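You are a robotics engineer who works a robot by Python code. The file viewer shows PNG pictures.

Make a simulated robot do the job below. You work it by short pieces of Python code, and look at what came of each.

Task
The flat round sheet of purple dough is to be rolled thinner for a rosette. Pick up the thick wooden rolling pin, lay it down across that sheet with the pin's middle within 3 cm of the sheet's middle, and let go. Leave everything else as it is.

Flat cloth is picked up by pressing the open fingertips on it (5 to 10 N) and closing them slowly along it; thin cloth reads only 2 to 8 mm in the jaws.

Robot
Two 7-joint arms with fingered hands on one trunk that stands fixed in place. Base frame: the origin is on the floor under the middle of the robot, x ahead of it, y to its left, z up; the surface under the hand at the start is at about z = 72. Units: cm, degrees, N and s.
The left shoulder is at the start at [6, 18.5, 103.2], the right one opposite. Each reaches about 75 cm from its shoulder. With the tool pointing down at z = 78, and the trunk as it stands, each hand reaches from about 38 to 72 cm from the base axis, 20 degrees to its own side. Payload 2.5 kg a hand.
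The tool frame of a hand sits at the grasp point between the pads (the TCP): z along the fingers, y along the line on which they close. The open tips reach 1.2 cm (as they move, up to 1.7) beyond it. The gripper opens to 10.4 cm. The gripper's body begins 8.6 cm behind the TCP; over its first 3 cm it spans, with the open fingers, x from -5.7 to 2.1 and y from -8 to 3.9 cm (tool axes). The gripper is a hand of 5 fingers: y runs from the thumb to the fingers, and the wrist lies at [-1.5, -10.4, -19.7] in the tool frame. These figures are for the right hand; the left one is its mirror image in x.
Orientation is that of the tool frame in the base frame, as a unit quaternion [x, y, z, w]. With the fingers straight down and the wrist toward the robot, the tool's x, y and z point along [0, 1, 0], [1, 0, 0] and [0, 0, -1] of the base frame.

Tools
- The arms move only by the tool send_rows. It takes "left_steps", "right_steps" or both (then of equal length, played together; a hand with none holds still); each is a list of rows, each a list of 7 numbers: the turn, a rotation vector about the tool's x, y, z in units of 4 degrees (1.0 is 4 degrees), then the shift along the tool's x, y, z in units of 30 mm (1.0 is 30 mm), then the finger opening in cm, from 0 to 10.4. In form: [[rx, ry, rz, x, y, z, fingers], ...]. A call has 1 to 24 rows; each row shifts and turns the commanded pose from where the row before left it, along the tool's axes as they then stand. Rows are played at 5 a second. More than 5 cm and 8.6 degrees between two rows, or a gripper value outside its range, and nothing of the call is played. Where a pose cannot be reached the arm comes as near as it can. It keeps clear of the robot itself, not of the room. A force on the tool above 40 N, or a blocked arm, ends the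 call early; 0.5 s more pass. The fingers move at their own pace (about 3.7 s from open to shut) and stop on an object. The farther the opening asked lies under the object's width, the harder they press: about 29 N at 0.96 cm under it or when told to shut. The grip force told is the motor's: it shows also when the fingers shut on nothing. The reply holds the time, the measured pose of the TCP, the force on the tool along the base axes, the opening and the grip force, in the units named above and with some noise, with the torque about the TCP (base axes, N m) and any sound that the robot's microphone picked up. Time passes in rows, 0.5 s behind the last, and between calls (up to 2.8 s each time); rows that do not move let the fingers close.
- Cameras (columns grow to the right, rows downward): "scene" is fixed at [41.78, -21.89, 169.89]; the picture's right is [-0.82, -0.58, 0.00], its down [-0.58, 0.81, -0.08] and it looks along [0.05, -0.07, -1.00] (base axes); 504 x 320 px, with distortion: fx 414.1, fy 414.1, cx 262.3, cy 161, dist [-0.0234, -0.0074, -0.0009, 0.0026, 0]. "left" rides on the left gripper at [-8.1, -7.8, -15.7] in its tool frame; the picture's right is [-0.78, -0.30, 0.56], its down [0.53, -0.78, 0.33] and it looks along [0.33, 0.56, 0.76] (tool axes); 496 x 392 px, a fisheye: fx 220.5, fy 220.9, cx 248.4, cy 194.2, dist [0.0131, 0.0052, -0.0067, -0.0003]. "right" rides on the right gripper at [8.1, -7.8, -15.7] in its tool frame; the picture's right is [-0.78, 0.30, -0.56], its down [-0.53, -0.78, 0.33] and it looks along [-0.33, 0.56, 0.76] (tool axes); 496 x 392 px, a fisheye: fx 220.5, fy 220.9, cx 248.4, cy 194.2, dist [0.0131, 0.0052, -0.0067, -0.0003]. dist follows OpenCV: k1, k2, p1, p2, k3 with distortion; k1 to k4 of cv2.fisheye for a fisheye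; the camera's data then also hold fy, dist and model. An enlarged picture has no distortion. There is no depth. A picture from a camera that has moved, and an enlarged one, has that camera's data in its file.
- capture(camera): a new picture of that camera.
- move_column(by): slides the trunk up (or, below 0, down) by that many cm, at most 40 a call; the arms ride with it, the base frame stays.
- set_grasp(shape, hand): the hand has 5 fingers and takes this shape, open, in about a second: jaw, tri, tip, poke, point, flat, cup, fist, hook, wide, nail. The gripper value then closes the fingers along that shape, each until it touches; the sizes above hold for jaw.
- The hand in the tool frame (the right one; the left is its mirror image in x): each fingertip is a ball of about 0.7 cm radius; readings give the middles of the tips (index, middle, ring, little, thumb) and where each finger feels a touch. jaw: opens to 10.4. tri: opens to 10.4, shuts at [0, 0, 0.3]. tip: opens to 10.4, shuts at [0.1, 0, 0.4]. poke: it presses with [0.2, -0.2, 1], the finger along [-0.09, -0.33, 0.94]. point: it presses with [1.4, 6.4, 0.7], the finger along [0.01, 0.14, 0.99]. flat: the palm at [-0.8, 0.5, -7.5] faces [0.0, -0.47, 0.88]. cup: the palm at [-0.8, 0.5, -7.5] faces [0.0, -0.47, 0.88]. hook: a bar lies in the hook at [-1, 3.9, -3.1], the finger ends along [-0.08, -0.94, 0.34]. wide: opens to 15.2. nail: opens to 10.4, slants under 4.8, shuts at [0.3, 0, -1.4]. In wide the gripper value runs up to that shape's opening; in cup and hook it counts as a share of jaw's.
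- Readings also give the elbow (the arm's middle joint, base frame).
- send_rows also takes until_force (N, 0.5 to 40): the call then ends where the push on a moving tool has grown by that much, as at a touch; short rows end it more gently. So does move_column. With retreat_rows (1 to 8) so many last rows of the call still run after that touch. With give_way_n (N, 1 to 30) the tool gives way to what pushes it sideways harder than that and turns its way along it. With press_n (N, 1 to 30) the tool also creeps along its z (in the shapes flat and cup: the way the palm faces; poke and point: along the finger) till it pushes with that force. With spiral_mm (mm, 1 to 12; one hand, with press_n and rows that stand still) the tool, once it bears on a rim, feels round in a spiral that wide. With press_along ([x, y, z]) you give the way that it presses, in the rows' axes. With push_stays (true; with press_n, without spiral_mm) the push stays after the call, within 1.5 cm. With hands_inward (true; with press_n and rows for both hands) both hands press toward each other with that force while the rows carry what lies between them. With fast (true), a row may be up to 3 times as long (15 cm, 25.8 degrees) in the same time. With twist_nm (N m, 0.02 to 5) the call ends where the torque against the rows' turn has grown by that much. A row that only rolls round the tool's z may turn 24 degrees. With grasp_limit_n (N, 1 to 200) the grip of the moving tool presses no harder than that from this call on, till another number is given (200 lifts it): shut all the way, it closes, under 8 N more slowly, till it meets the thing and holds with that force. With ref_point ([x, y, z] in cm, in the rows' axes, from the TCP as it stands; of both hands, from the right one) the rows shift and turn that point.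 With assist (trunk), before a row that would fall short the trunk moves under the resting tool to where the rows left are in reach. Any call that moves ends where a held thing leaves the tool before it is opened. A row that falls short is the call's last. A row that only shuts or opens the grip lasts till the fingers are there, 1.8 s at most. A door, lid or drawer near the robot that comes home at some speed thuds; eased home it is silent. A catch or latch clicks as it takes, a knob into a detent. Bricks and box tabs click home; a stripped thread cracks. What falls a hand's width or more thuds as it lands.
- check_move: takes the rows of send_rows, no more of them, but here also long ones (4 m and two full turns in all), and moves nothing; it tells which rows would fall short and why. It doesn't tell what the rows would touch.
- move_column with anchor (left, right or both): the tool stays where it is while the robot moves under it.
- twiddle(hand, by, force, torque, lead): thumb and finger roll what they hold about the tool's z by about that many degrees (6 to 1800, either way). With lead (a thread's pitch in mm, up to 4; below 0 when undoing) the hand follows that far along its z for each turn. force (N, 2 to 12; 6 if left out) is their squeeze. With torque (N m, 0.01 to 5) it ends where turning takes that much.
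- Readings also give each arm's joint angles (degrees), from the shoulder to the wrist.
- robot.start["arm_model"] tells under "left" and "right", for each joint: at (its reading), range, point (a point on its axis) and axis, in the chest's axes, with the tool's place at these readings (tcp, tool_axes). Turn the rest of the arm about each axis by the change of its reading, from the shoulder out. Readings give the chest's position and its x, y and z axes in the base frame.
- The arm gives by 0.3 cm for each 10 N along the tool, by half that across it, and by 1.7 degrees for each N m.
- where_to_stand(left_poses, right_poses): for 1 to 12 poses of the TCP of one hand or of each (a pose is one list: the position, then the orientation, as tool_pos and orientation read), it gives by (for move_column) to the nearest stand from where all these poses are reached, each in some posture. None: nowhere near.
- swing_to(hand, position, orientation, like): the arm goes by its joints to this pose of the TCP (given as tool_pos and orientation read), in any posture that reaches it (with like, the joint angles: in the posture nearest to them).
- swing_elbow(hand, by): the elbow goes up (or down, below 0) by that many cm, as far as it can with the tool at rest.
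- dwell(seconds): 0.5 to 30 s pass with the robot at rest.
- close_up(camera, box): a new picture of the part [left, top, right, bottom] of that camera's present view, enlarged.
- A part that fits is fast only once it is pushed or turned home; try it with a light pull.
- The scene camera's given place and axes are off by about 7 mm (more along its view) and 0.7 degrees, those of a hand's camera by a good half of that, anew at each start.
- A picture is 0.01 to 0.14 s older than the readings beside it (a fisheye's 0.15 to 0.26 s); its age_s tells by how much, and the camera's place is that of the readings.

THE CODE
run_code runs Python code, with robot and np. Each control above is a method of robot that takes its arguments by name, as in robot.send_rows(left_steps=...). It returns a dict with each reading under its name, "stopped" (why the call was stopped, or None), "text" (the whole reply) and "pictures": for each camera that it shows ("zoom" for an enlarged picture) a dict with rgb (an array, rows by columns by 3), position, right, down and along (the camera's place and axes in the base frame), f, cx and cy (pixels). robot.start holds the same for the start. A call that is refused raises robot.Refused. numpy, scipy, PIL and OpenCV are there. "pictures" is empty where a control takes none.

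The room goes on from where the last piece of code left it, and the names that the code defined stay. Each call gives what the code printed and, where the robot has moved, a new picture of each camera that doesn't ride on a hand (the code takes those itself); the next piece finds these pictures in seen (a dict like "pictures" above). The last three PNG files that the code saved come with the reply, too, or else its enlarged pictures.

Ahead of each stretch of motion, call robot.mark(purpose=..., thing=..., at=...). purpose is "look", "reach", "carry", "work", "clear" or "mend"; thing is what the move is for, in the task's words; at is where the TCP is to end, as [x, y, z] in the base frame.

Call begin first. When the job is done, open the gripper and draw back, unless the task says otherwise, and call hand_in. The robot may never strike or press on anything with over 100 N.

Request:
begin()

```text
The code runs in /workdir/runs/start0.
time: 0.0
left_tool_pos: [43.89, -4.79, 110.08]
left_orientation: [0.708, 0.707, 0.0, -0.001]
left_force: [-0.4, 0.0, 0.9]
left_moment: [-0.01, -0.02, 0.04]
left_opening: 10.36
left_grasp_force: 0.1
left_shape: jaw
left_fingertips: [[-0.72, 5.75, 0.32], [1.11, 5.89, 0.37], [2.86, 6.0, 0.0], [4.32, 5.67, -1.9], [0.02, -5.87, 0.22]]
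left_joint angles: [128.2, 7.0, -80.6, 76.5, 88.8, -99.5, 69.5]
left_elbow: [27.22, 19.84, 120.26]
right_tool_pos: [36.37, -40.87, 97.13]
right_orientation: [0.707, 0.707, 0.0, 0.0]
right_force: [0.4, 0.2, -0.5]
right_moment: [-0.03, 0.0, 0.01]
right_opening: 10.38
right_grasp_force: 0.0
right_shape: jaw
right_fingertips: [[0.67, 5.79, 0.35], [-1.12, 5.96, 0.46], [-2.84, 5.92, 0.02], [-4.35, 5.66, -1.92], [-0.01, -5.91, 0.18]]
right_joint angles: [0.0, 78.6, 42.9, 109.6, 83.1, -97.9, 11.7]
right_elbow: [7.35, -45.42, 98.96]
trunk travel left (down, up): [-58.7, 26.3]
chest position: [0.29, -0.18, 103.27]
chest axes: [[1.0, 0.0, -0.0029], [0.0, 1.0, 0.0023], [0.0029, -0.0023, 1.0]]
at 0 s; pictures: scene
```

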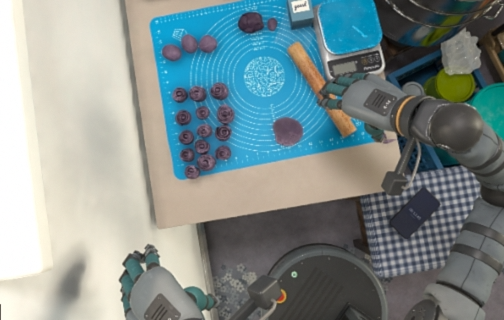

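```python
from PIL import Image
import json
print({k:v for k,v in robot.start.items() if k not in('pictures','text')})
s=robot.capture(camera='scene')
p=s['pictures']['scene']; print({k:v for k,v in p.items() if k!='rgb'})
Image.fromarray(p['rgb']).resize((1512,960),Image.LANCZOS).save('s.png')
z=robot.close_up(camera='scene',box=[250,20,410,170])
pz=z['pictures']['zoom']; print({k:v for k,v in pz.items() if k!='rgb'}, pz['rgb'].shape)
Image.fromarray(pz['rgb']).save('z.png')
l=robot.capture(camera='left')
pl=l['pictures']['left']; print({k:v for k,v in pl.items() if k!='rgb'})
Image.fromarray(pl['rgb']).resize((1240,980),Image.LANCZOS).save('l.png')
```

```text
{'stopped': None, 'time': 0.0, 'left_tool_pos': [43.89, -4.79, 110.08], 'left_orientation': [0.708, 0.707, 0.0, -0.001], 'left_force': [-0.4, 0.0, 0.9], 'left_moment': [-0.01, -0.02, 0.04], 'left_opening': 10.36, 'left_grasp_force': 0.1, 'left_shape': 'jaw', 'left_fingertips': [[-0.72, 5.75, 0.32], [1.11, 5.89, 0.37], [2.86, 6.0, 0.0], [4.32, 5.67, -1.9], [0.02, -5.87, 0.22]], 'left_joint angles': [128.2, 7.0, -80.6, 76.5, 88.8, -99.5, 69.5], 'left_elbow': [27.22, 19.84, 120.26], 'right_tool_pos': [36.37, -40.87, 97.13], 'right_orientation': [0.707, 0.707, 0.0, 0.0], 'right_force': [0.4, 0.2, -0.5], 'right_moment': [-0.03, 0.0, 0.01], 'right_opening': 10.38, 'right_grasp_force': 0.0, 'right_shape': 'jaw', 'right_fingertips': [[0.67, 5.79, 0.35], [-1.12, 5.96, 0.46], [-2.84, 5.92, 0.02], [-4.35, 5.66, -1.92], [-0.01, -5.91, 0.18]], 'right_joint angles': [0.0, 78.6, 42.9, 109.6, 83.1, -97.9, 11.7], 'right_elbow': [7.35, -45.42, 98.96], 'trunk travel left (down, up)': [-58.7, 26.3], 'chest position': [0.29, -0.18, 103.27], 'chest axes': [[1.0, 0.0, -0.0029], [0.0, 1.0, 0.0023], [0.0029, -0.0023, 1.0]], 'arm_model':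 {'left': {'at': [128.19, 7.03, -80.59, 76.52, 88.83, -99.48, 69.53], 'range': [[-66.0, 170.0], [-23.0, 147.0], [-147.0, 147.0], [2.0, 144.0], [-164.0, 164.0], [-115.0, 115.0], [-172.0, 172.0]], 'point': [[5.7, 12.71, -0.02], [5.7, 18.73, -0.03], [12.0, 19.74, 4.96], [26.7, 20.12, 17.0], [29.64, 13.29, 20.91], [32.67, -2.71, 26.86], [36.0, -2.73, 22.48]], 'axis': [[0.0, -1.0, 0.0023], [-0.6205, 0.0018, 0.7842], [-0.7783, -0.1238, -0.6156], [0.6279, -0.164, -0.7608], [-0.1749, 0.9228, -0.3433], [-0.7454, -0.3519, -0.5662], [-0.6057, 0.0027, 0.7957]], 'slides': [False, False, False, False, False, False, False], 'tcp': [43.21, -4.28, 7.19], 'tool_axes': [[-0.0001, 1.0, -0.0035], [1.0, 0.0001, 0.0049], [0.0049, -0.0035, -1.0]]}, 'right': {'at': [-0.04, 78.61, 42.94, 109.56, 83.1, -97.92, 11.66], 'range': [[-66.0, 170.0], [-23.0, 147.0], [-147.0, 147.0], [2.0, 144.0], [-164.0, 164.0], [-115.0, 115.0], [-172.0, 172.0]], 'point': [[5.7, -12.25, 0.04], [5.7, -18.27, 0.05], [5.7, -26.21, -1.53], [7.17, -45.01, -3.88], [13.27, -45.29, 1.88], [25.21, -41.77, 13.96], [28.54, -41.79, 9.59]], 'axis': [[0.0, -1.0, 0.0023], [-1.0, 0.0, -0.0023], [0.0004, -0.9807, -0.1953], [-0.6829, -0.143, 0.7164], [0.6882, 0.203, 0.6965], [0.1612, -0.9788, 0.1261], [0.6058, -0.0027, -0.7956]], 'slides': [False, False, False, False, False, False, False], 'tcp': [35.75, -40.34, -5.72], 'tool_axes': [[-0.0004, 1.0, -0.0038], [1.0, 0.0004, 0.0049], [0.0049, -0.0037, -1.0]]}}}
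{'position': array([ 41.78, -21.89, 169.89]), 'right': array([-0.8152, -0.5791,  0.    ]), 'down': array([-0.5772,  0.8125, -0.0816]), 'along': array([ 0.0472, -0.0665, -0.9967]), 'f': 414.1, 'cx': 262.3, 'cy': 161.0, 'fy': 414.1, 'dist': array([-0.0234, -0.0074, -0.0009,  0.0026,  0.    ]), 'model': 'radial', 'age_s': 0.051}
{'position': array([ 41.78, -21.89, 169.89]), 'right': array([-0.8152, -0.5791,  0.    ]), 'down': array([-0.5772,  0.8125, -0.0816]), 'along': array([ 0.0472, -0.0665, -0.9967]), 'f': 877.8, 'cx': 108.3, 'cy': 299.7, 'age_s': 0.051} (319, 504, 3)
{'position': array([ 36.08, -12.85, 125.81]), 'right': array([-0.2957, -0.7766, -0.5564]), 'down': array([-0.7775,  0.534 , -0.332 ]), 'along': array([ 0.5549,  0.3345, -0.7617]), 'f': 220.5, 'cx': 248.4, 'cy': 194.2, 'fy': 220.9, 'dist': array([ 0.0131,  0.0052, -0.0067, -0.0003]), 'model': 'fisheye', 'age_s': 0.196}
at 0 s; pictures: s.png, z.png, l.png
```

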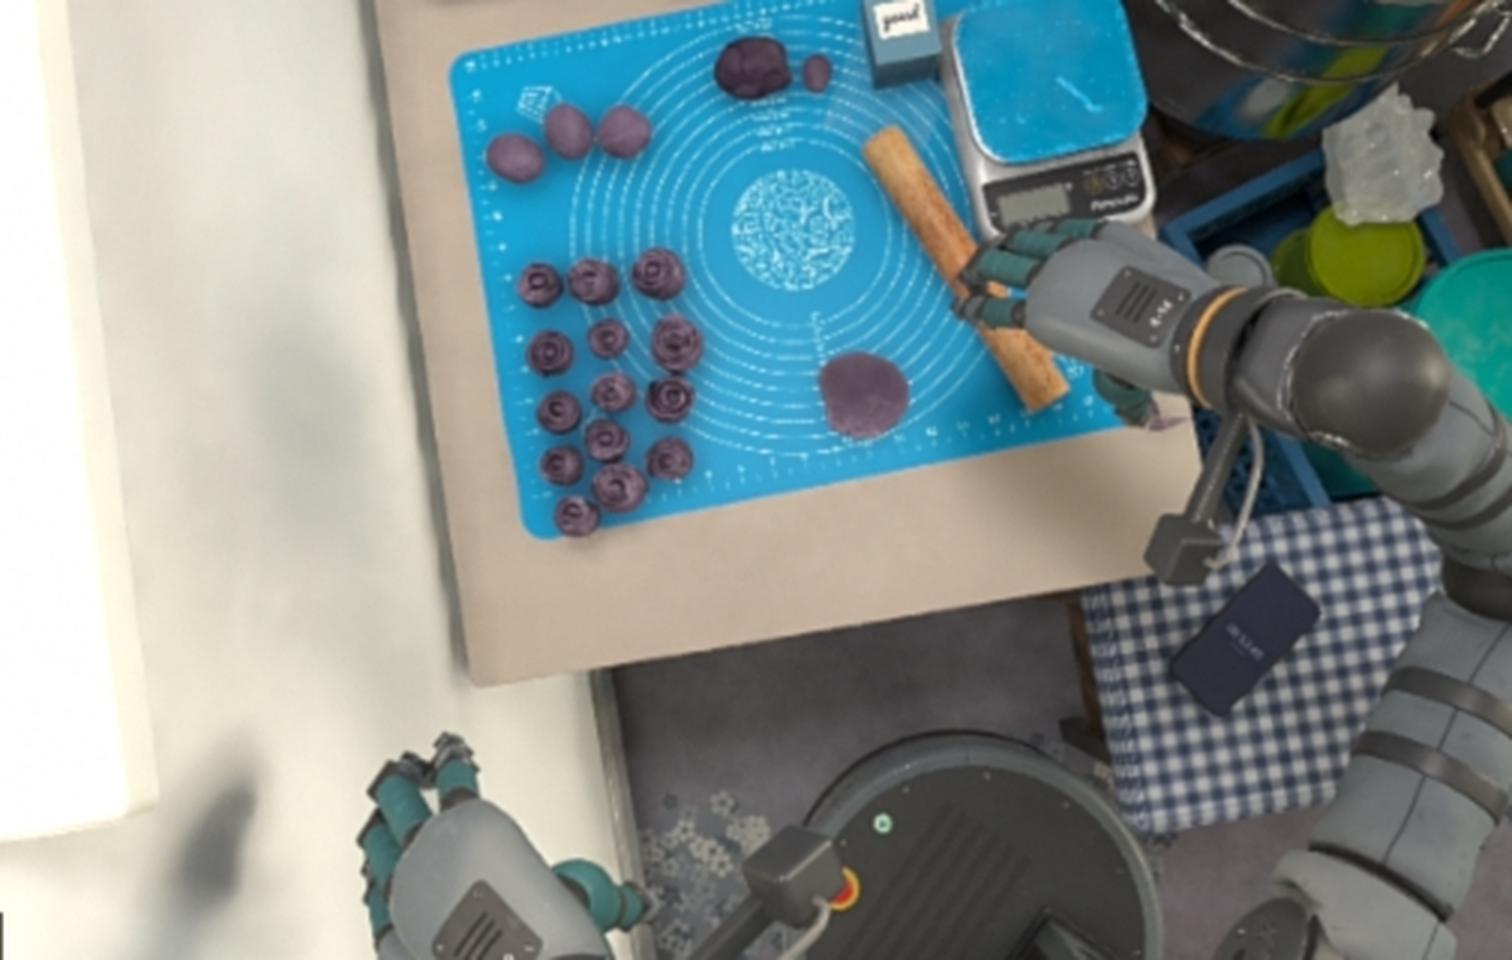

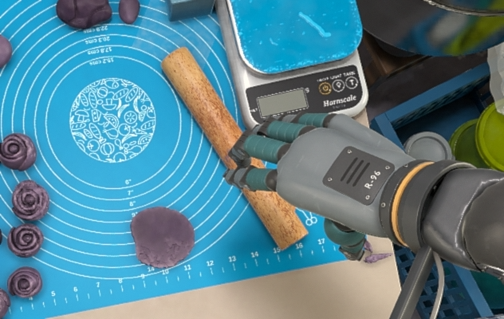

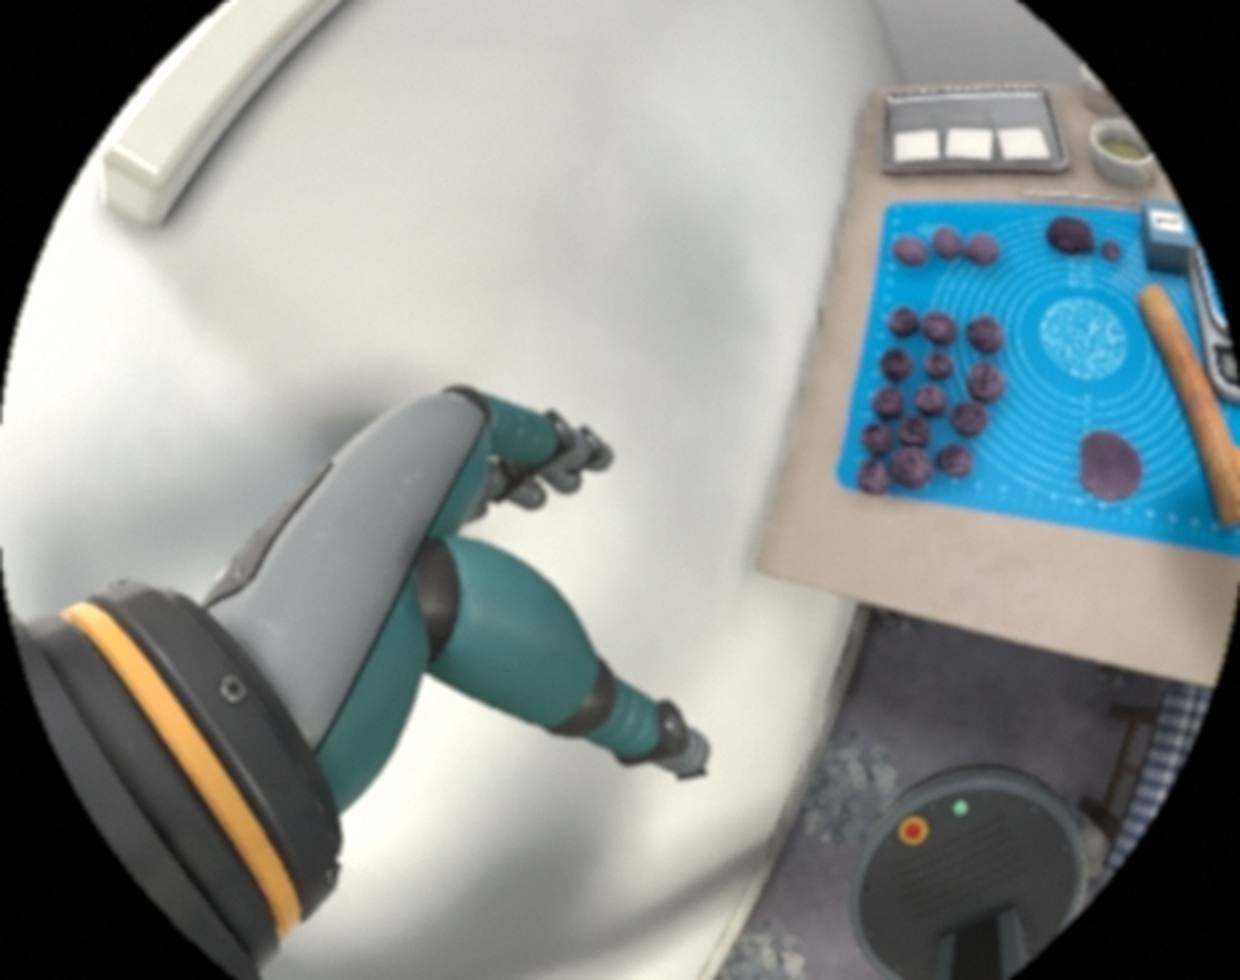

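```python
r=robot.capture(camera='right')
pr=r['pictures']['right']; print({k:v for k,v in pr.items() if k!='rgb'})
Image.fromarray(pr['rgb']).resize((1488,1176),Image.LANCZOS).save('r.png')
z=robot.close_up(camera='scene',box=[255,30,423,150])
pz=z['pictures']['zoom']; print({k:v for k,v in pz.items() if k!='rgb'}, pz['rgb'].shape)
Image.fromarray(pz['rgb']).resize((pz['rgb'].shape[1]*3,pz['rgb'].shape[0]*3),Image.LANCZOS).save('z.png')
```

```text
{'position': array([ 28.52, -32.85, 112.84]), 'right': array([ 0.2972, -0.7761,  0.5561]), 'down': array([-0.7763, -0.5355, -0.3324]), 'along': array([ 0.5558, -0.3329, -0.7617]), 'f': 220.5, 'cx': 248.4, 'cy': 194.2, 'fy': 220.9, 'dist': array([ 0.0131,  0.0052, -0.0067, -0.0003]), 'model': 'fisheye', 'age_s': 0.206}
{'position': array([ 41.78, -21.89, 169.89]), 'right': array([-0.8152, -0.5791,  0.    ]), 'down': array([-0.5772,  0.8125, -0.0816]), 'along': array([ 0.0472, -0.0665, -0.9967]), 'f': 1096.4, 'cx': 48.6, 'cy': 347.8, 'age_s': 0.051} (319, 504, 3)
at 0 s; pictures: r.png, z.png
```

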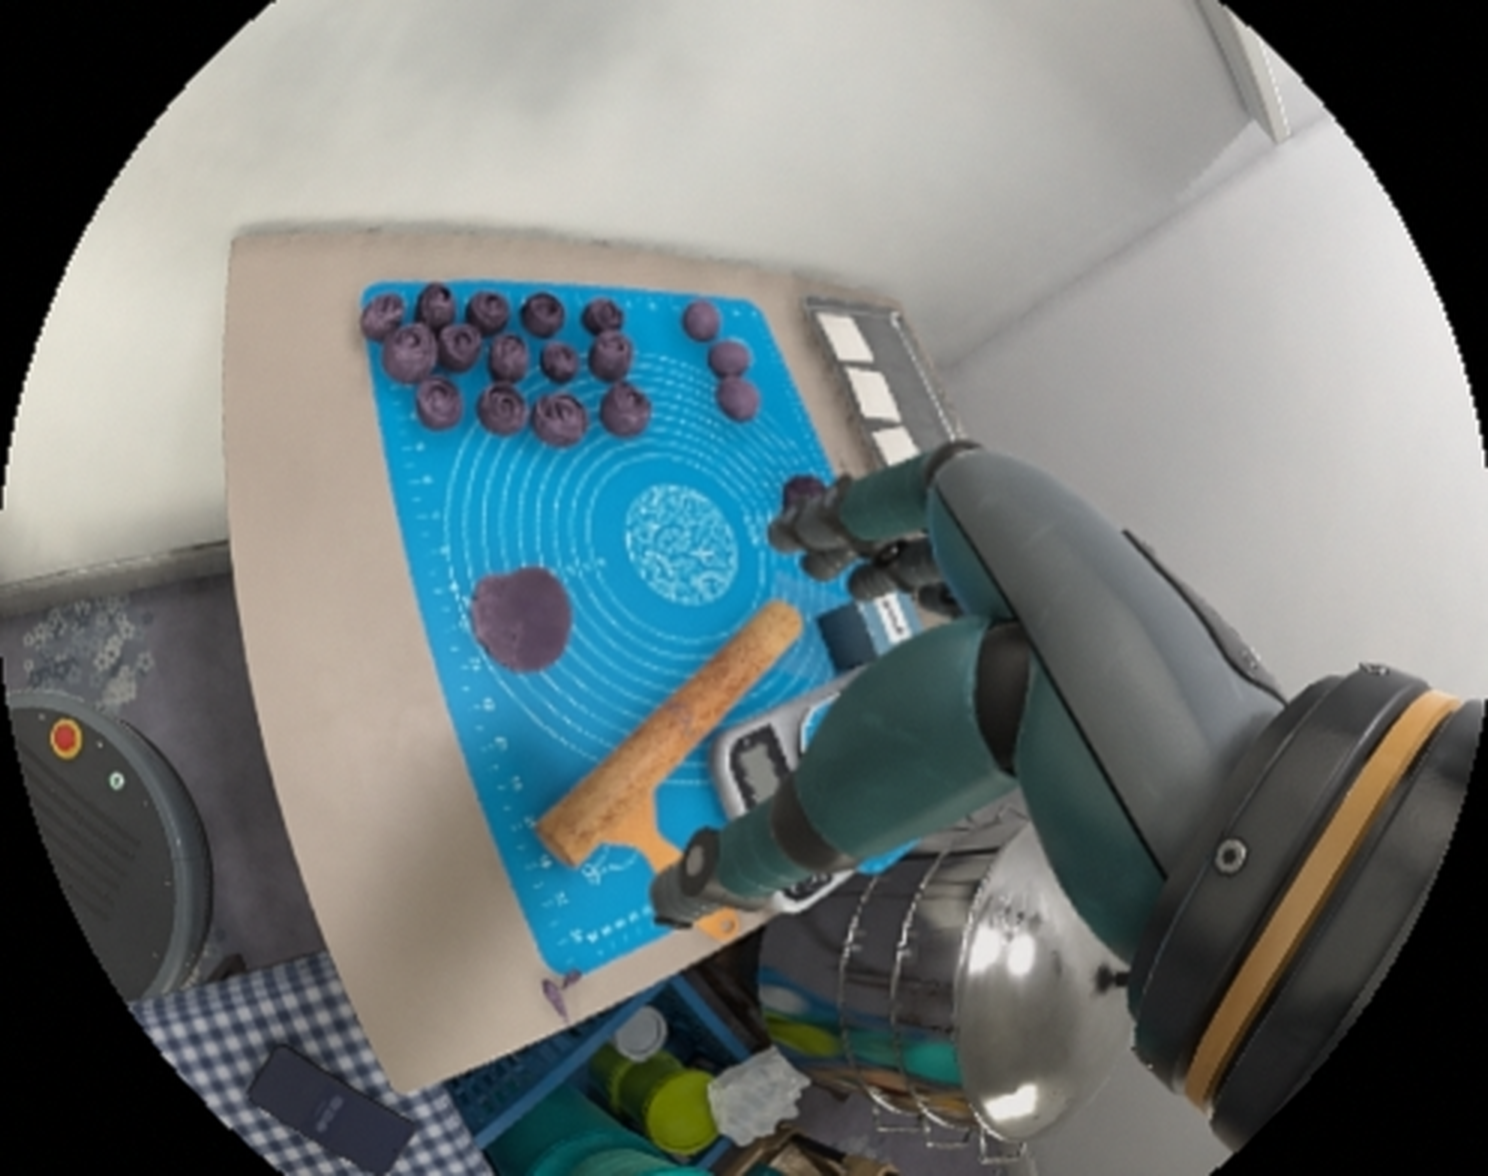

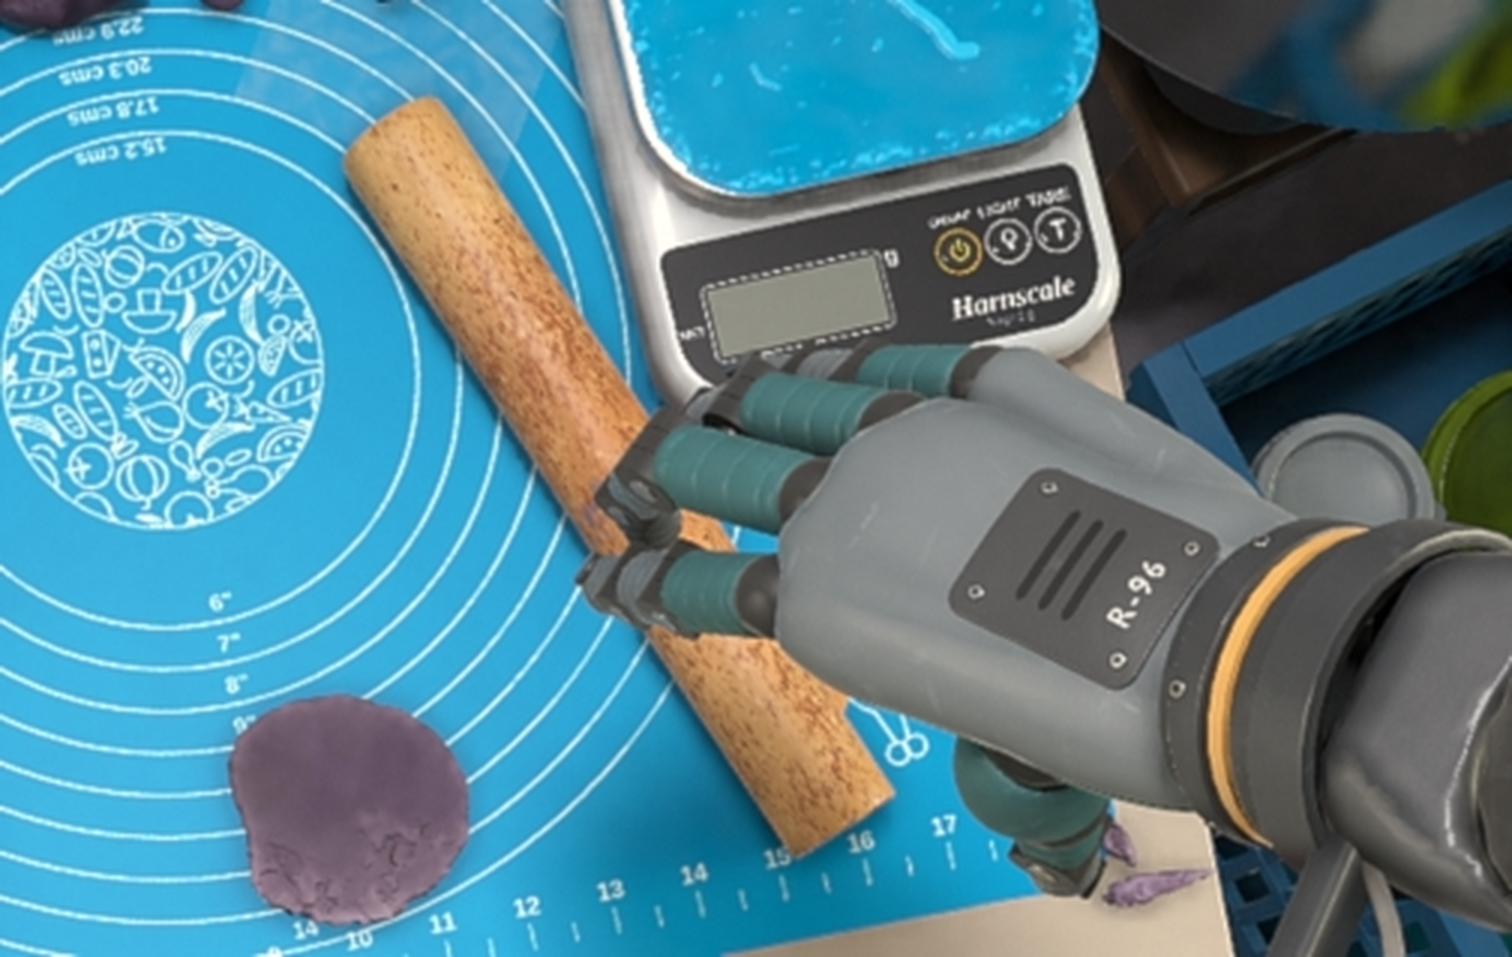

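```python
def big(p,name,k=3):
    Image.fromarray(p['rgb']).resize((p['rgb'].shape[1]*k,p['rgb'].shape[0]*k),Image.LANCZOS).save(name)
def info(p): print({k:v for k,v in p.items() if k!='rgb'}, p['rgb'].shape)
zr=robot.close_up(camera='right',box=[145,175,300,320])['pictures']['zoom']; info(zr); big(zr,'zr.png')
zr2=robot.close_up(camera='right',box=[175,225,270,300])['pictures']['zoom']; info(zr2); big(zr2,'zr2.png')
zl=robot.close_up(camera='left',box=[380,90,496,225])['pictures']['zoom']; info(zl); big(zl,'zl.png')
```

```text
{'position': array([ 28.52, -32.85, 112.84]), 'right': array([ 0.2972, -0.7761,  0.5561]), 'down': array([-0.7763, -0.5355, -0.3324]), 'along': array([ 0.5558, -0.3329, -0.7617]), 'f': 591.5, 'cx': 337.9, 'cy': 70.3, 'age_s': 0.206} (496, 496, 3)
{'position': array([ 28.52, -32.85, 112.84]), 'right': array([ 0.2972, -0.7761,  0.5561]), 'down': array([-0.7763, -0.5355, -0.3324]), 'along': array([ 0.5558, -0.3329, -0.7617]), 'f': 1032.9, 'cx': 386.3, 'cy': -103.1, 'age_s': 0.206} (496, 496, 3)
{'position': array([ 36.08, -12.85, 125.81]), 'right': array([-0.2957, -0.7766, -0.5564]), 'down': array([-0.7775,  0.534 , -0.332 ]), 'along': array([ 0.5549,  0.3345, -0.7617]), 'f': 206.8, 'cx': 52.4, 'cy': 443.3, 'age_s': 0.196} (496, 496, 3)
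at 0 s; pictures: zr.png, zr2.png, zl.png
```

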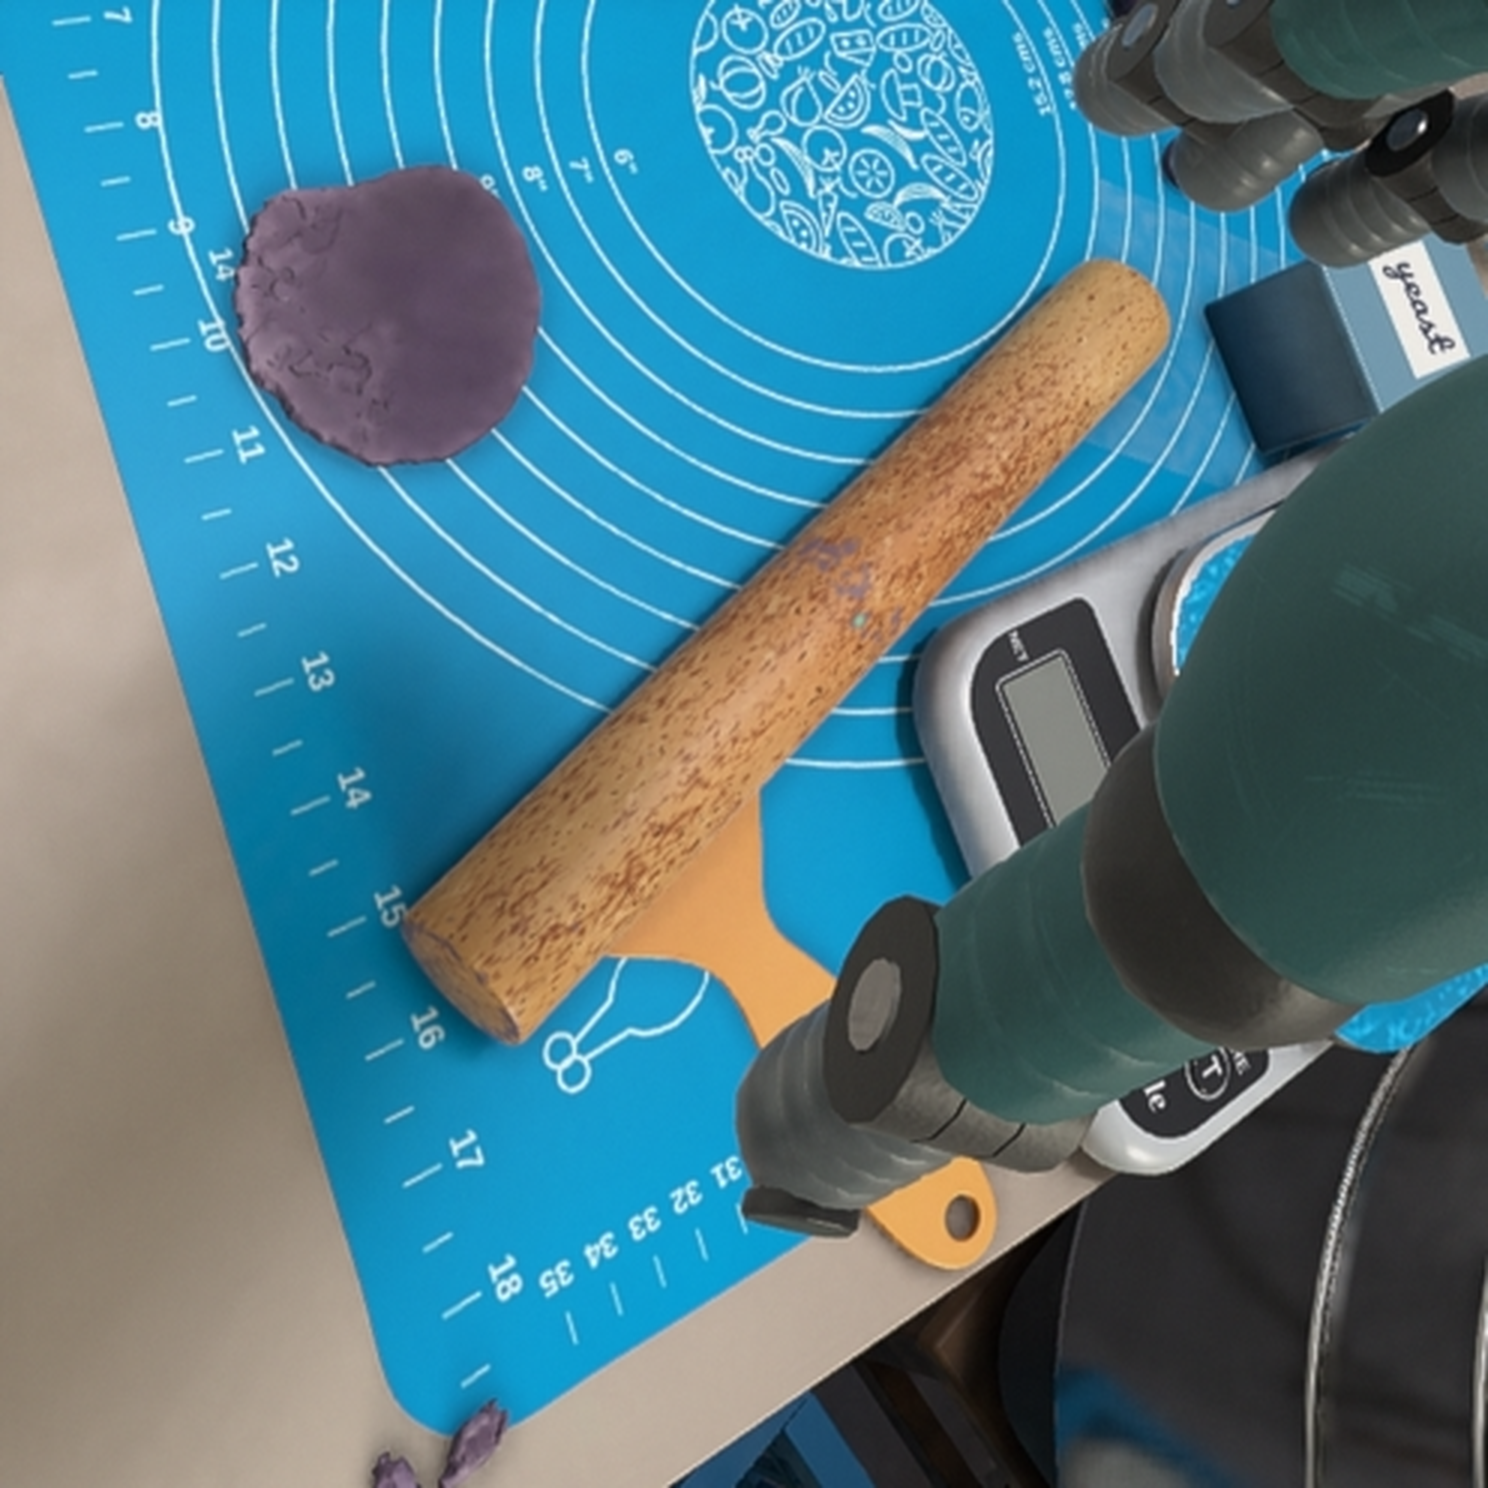

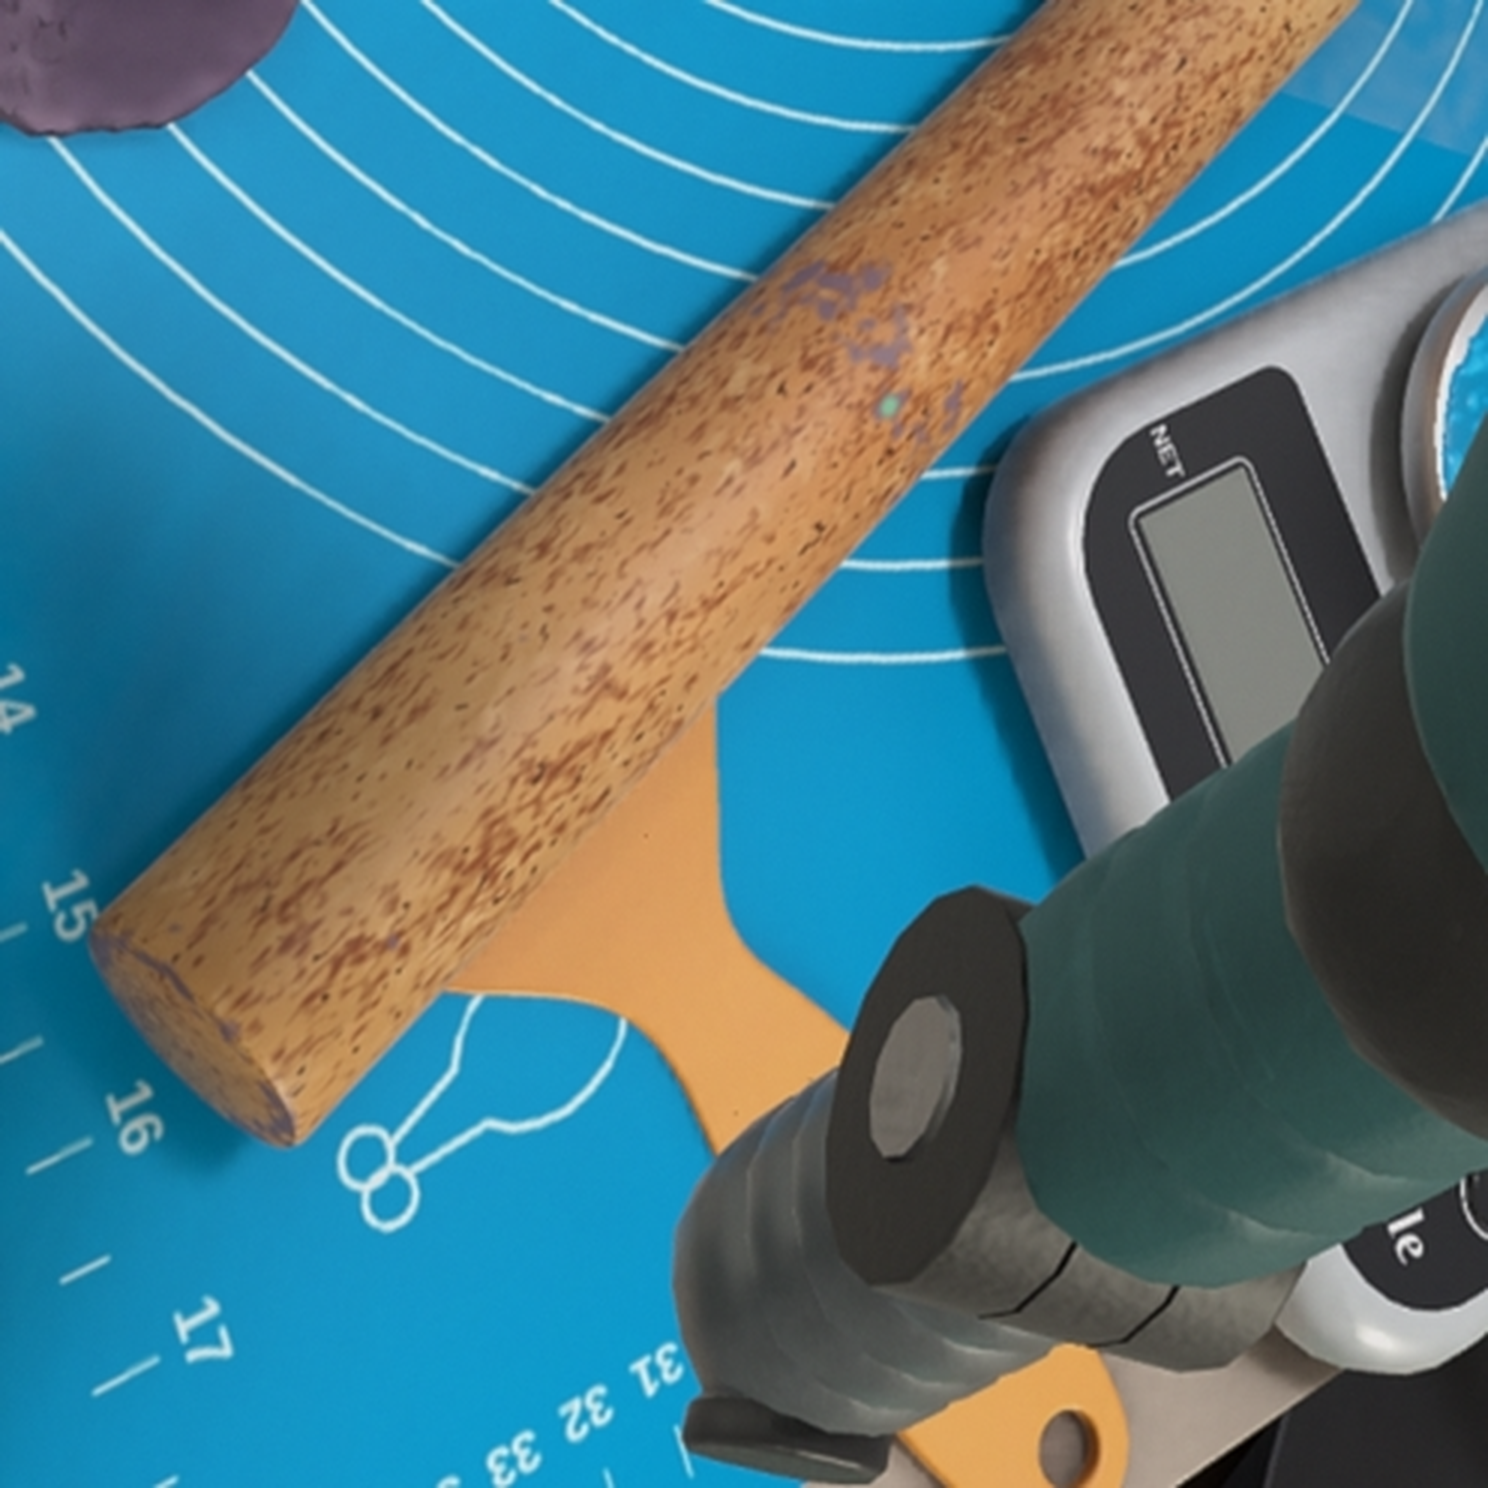

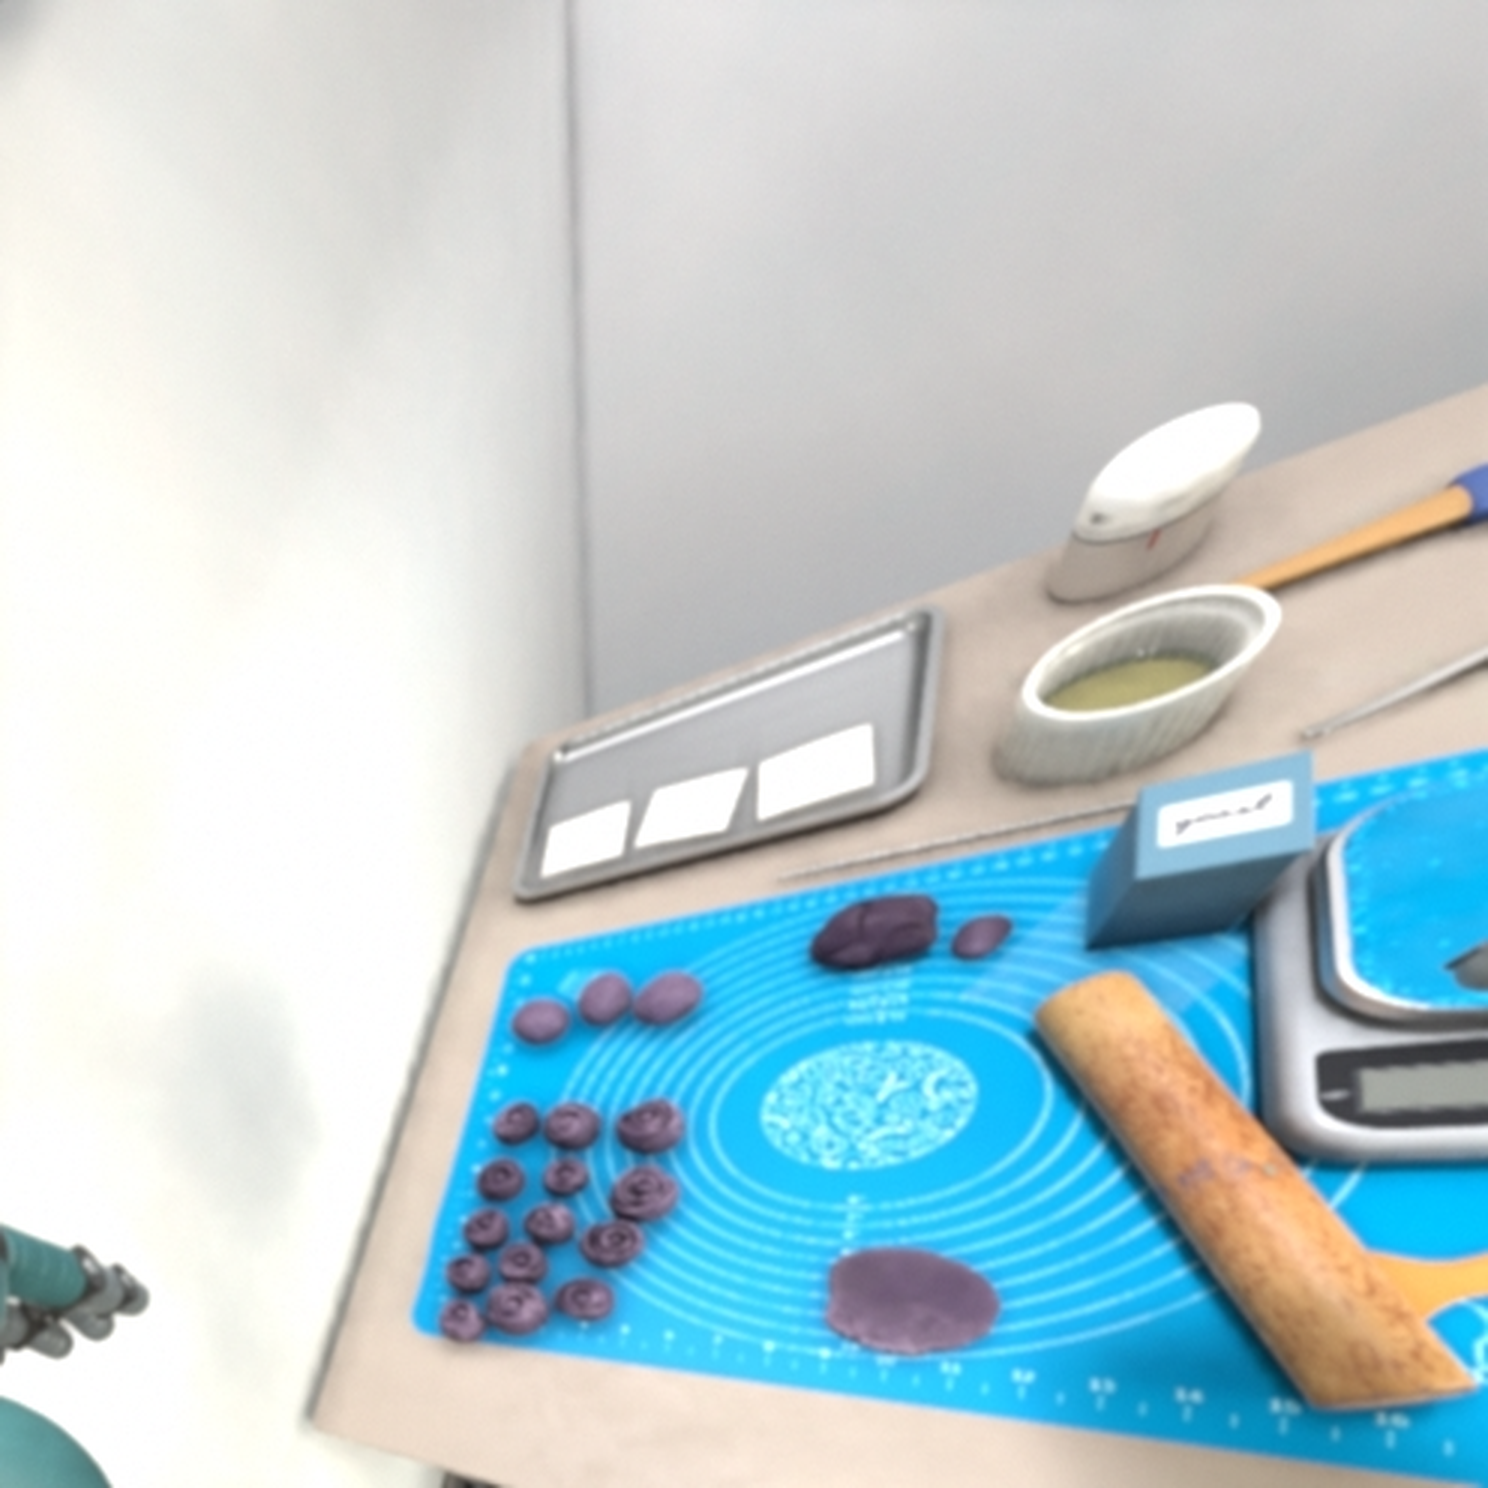

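```python
def ray(p,u,v,k=3):
    u=(u+0.5)/k-0.5; v=(v+0.5)/k-0.5
    d=p['right']*(u-p['cx'])/p['f']+p['down']*(v-p['cy'])/p['f']+p['along']
    return np.array(p['position'],float), d/np.linalg.norm(d)
def tri(rays):
    A=np.zeros((3,3));b=np.zeros(3)
    for o,d in rays:
        M=np.eye(3)-np.outer(d,d);A+=M;b+=M@o
    X=np.linalg.solve(A,b)
    return X,[round(float(np.linalg.norm(np.cross(X-o,d))),2) for o,d in rays]
def onz(p,u,v,z,k=3):
    o,d=ray(p,u,v,k); return o+d*(z-o[2])/d[2]
def proj(p,X,k=3):
    D=np.array(X)-p['position']; w=D@p['along']
    return ((D@p['right']/w*p['f']+p['cx']+.5)*k-.5,(D@p['down']/w*p['f']+p['cy']+.5)*k-.5)
F={'lemon':((872,172),(231,363),None),'12':((284,556),(527,907),(1024,1350)),'13':((317,672),(611,890),(1104,1386)),'14':((353,787),(694,873),(1189,1396)),'16':((427,1028),(861,841),None),'17':((467,1150),(944,825),None),'6':((625,160),(220,603),(855,1198)),'dr':((562,1050),(899,751),None),'lcd1':((1063,652),(706,284),None),'lcd2':((1000,682),(724,362),None)}
np.set_printoptions(precision=2,suppress=True)
for n,(a,b,c) in F.items():
    print(n,*tri([ray(zr,*a),ray(pz,*b)]), onz(zr,*a,72),onz(pz,*b,72), onz(zl,*c,72) if c else '')
```

```text
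lemon [ 56.33 -46.33  72.41] [0.39, 0.39] [ 56.6  -46.06  72.  ] [ 56.36 -46.83  72.  ] 
12 [ 39.44 -37.81  72.53] [0.49, 0.49] [ 39.47 -37.38  72.  ] [ 39.52 -38.39  72.  ] [ 40.19 -38.32  72.  ]
13 [ 37.71 -39.75  71.98] [0.51, 0.51] [ 37.62 -39.23  72.  ] [ 37.76 -40.26  72.  ] [ 37.23 -39.17  72.  ]
14 [ 35.99 -41.72  71.43] [0.51, 0.51] [ 35.85 -41.08  72.  ] [ 36.03 -42.13  72.  ] [ 35.52 -40.98  72.  ]
16 [ 32.38 -45.99  69.55] [0.44, 0.44] [ 32.25 -44.82  72.  ] [ 32.49 -45.83  72.  ] 
17 [ 30.51 -48.21  68.63] [0.37, 0.37] [ 30.5  -46.71  72.  ] [ 30.73 -47.67  72.  ] 
6 [ 52.27 -40.06  72.5 ] [0.43, 0.43] [ 52.5  -39.71  72.  ] [ 52.36 -40.6   72.  ] [ 52.01 -39.53  72.  ]
dr [ 33.03 -49.11  69.35] [0.37, 0.37] [ 32.88 -47.78  72.  ] [ 33.1  -48.74  72.  ] 
lcd1 [ 46.09 -56.39  73.35] [0.35, 0.35] [ 46.81 -56.83  72.  ] [ 45.99 -57.21  72.  ] 
lcd2 [ 44.28 -54.57  73.84] [0.34, 0.34] [ 45.14 -55.24  72.  ] [ 44.17 -55.53  72.  ]
at 0 s; pictures: none, as the robot has not moved
```

```python
import cv2
from scipy.optimize import least_squares
from scipy.spatial.transform import Rotation as Rot
def topview(p,z,x0=20,x1=70,y0=-65,y1=-15,s=24):
    xs=x1-(np.arange((x1-x0)*s)+.5)/s; ys=y1-(np.arange((y1-y0)*s)+.5)/s
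    X,Y=np.meshgrid(xs,ys,indexing='ij')
    P=np.stack([X,Y,np.full_like(X,z)],-1)
    u,v=proj(p,P,1)
    im=cv2.remap(np.ascontiguousarray(p['rgb']),u.astype('f4'),v.astype('f4'),cv2.INTER_CUBIC)
    for x in range(x0,x1+1,5):
        cv2.line(im,(0,(x1-x)*s),(im.shape[1],(x1-x)*s),(255,255,0),1); cv2.putText(im,str(x),(2,(x1-x)*s-3),0,.5,(255,0,0),1)
    for y in range(y0,y1+1,5):
        cv2.line(im,((y1-y)*s,0),((y1-y)*s,im.shape[0]),(255,255,0),1); cv2.putText(im,str(y),((y1-y)*s+2,14),0,.5,(255,0,0),1)
    return im
def fitpin(p,L,R,zt):
    def res(q):
        a=np.array([35,q[0],zt+q[2]]);b=np.array([55,q[1],zt+q[2]]);ax=(b-a)/np.linalg.norm(b-a)
        out=[]
        for uv in L+R:
            o,d=ray(p,*uv);n=np.cross(ax,d);n/=np.linalg.norm(n)
            out.append(abs((o-a)@n)-q[2])
        return out
    s=least_squares(res,[-44,-53,1.8]);return s.x,np.round(s.fun,2)
for zt in (72,72.5,73):
    print(zt,fitpin(zr,[(420,900),(610,712),(737,592),(925,412),(1060,283)],[(535,1033),(790,760),(885,657),(935,603),(1150,365)],zt))
    print(zt,fitpin(pz,[(347,175),(462,352),(565,510),(672,677),(785,848)],[(450,112),(580,330),(630,405),(850,722),(890,790)],zt))
Image.fromarray(topview(zr,72.5)).save('t1.png')
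Image.fromarray(topview(zr,74.3)).save('t2.png')
zs=robot.close_up(camera='scene',box=[150,0,420,200])['pictures']['zoom']
Image.fromarray(topview(zs,74.3)).save('t3.png')
```

```text
72 (array([-45.34, -53.66,   1.81]), array([-0.02,  0.05,  0.01, -0.01, -0.03, -0.02,  0.03,  0.03,  0.03,
       -0.06]))
72 (array([-46.11, -54.32,   1.71]), array([-0.03, -0.01, -0.01,  0.04,  0.01,  0.15, -0.17, -0.15,  0.14,
        0.03]))
72.5 (array([-45.22, -53.54,   1.79]), array([-0.02,  0.05,  0.01, -0.01, -0.03, -0.02,  0.03,  0.03,  0.03,
       -0.06]))
72.5 (array([-45.97, -54.19,   1.7 ]), array([-0.03, -0.01, -0.01,  0.04,  0.01,  0.15, -0.17, -0.15,  0.14,
        0.03]))
73 (array([-45.1 , -53.42,   1.77]), array([-0.02,  0.05,  0.01, -0.01, -0.03, -0.02,  0.03,  0.03,  0.03,
       -0.06]))
73 (array([-45.84, -54.05,   1.69]), array([-0.03, -0.01, -0.01,  0.04,  0.01,  0.15, -0.17, -0.15,  0.14,
        0.03]))
at 0 s; pictures: t1.png, t2.png, t3.png
```

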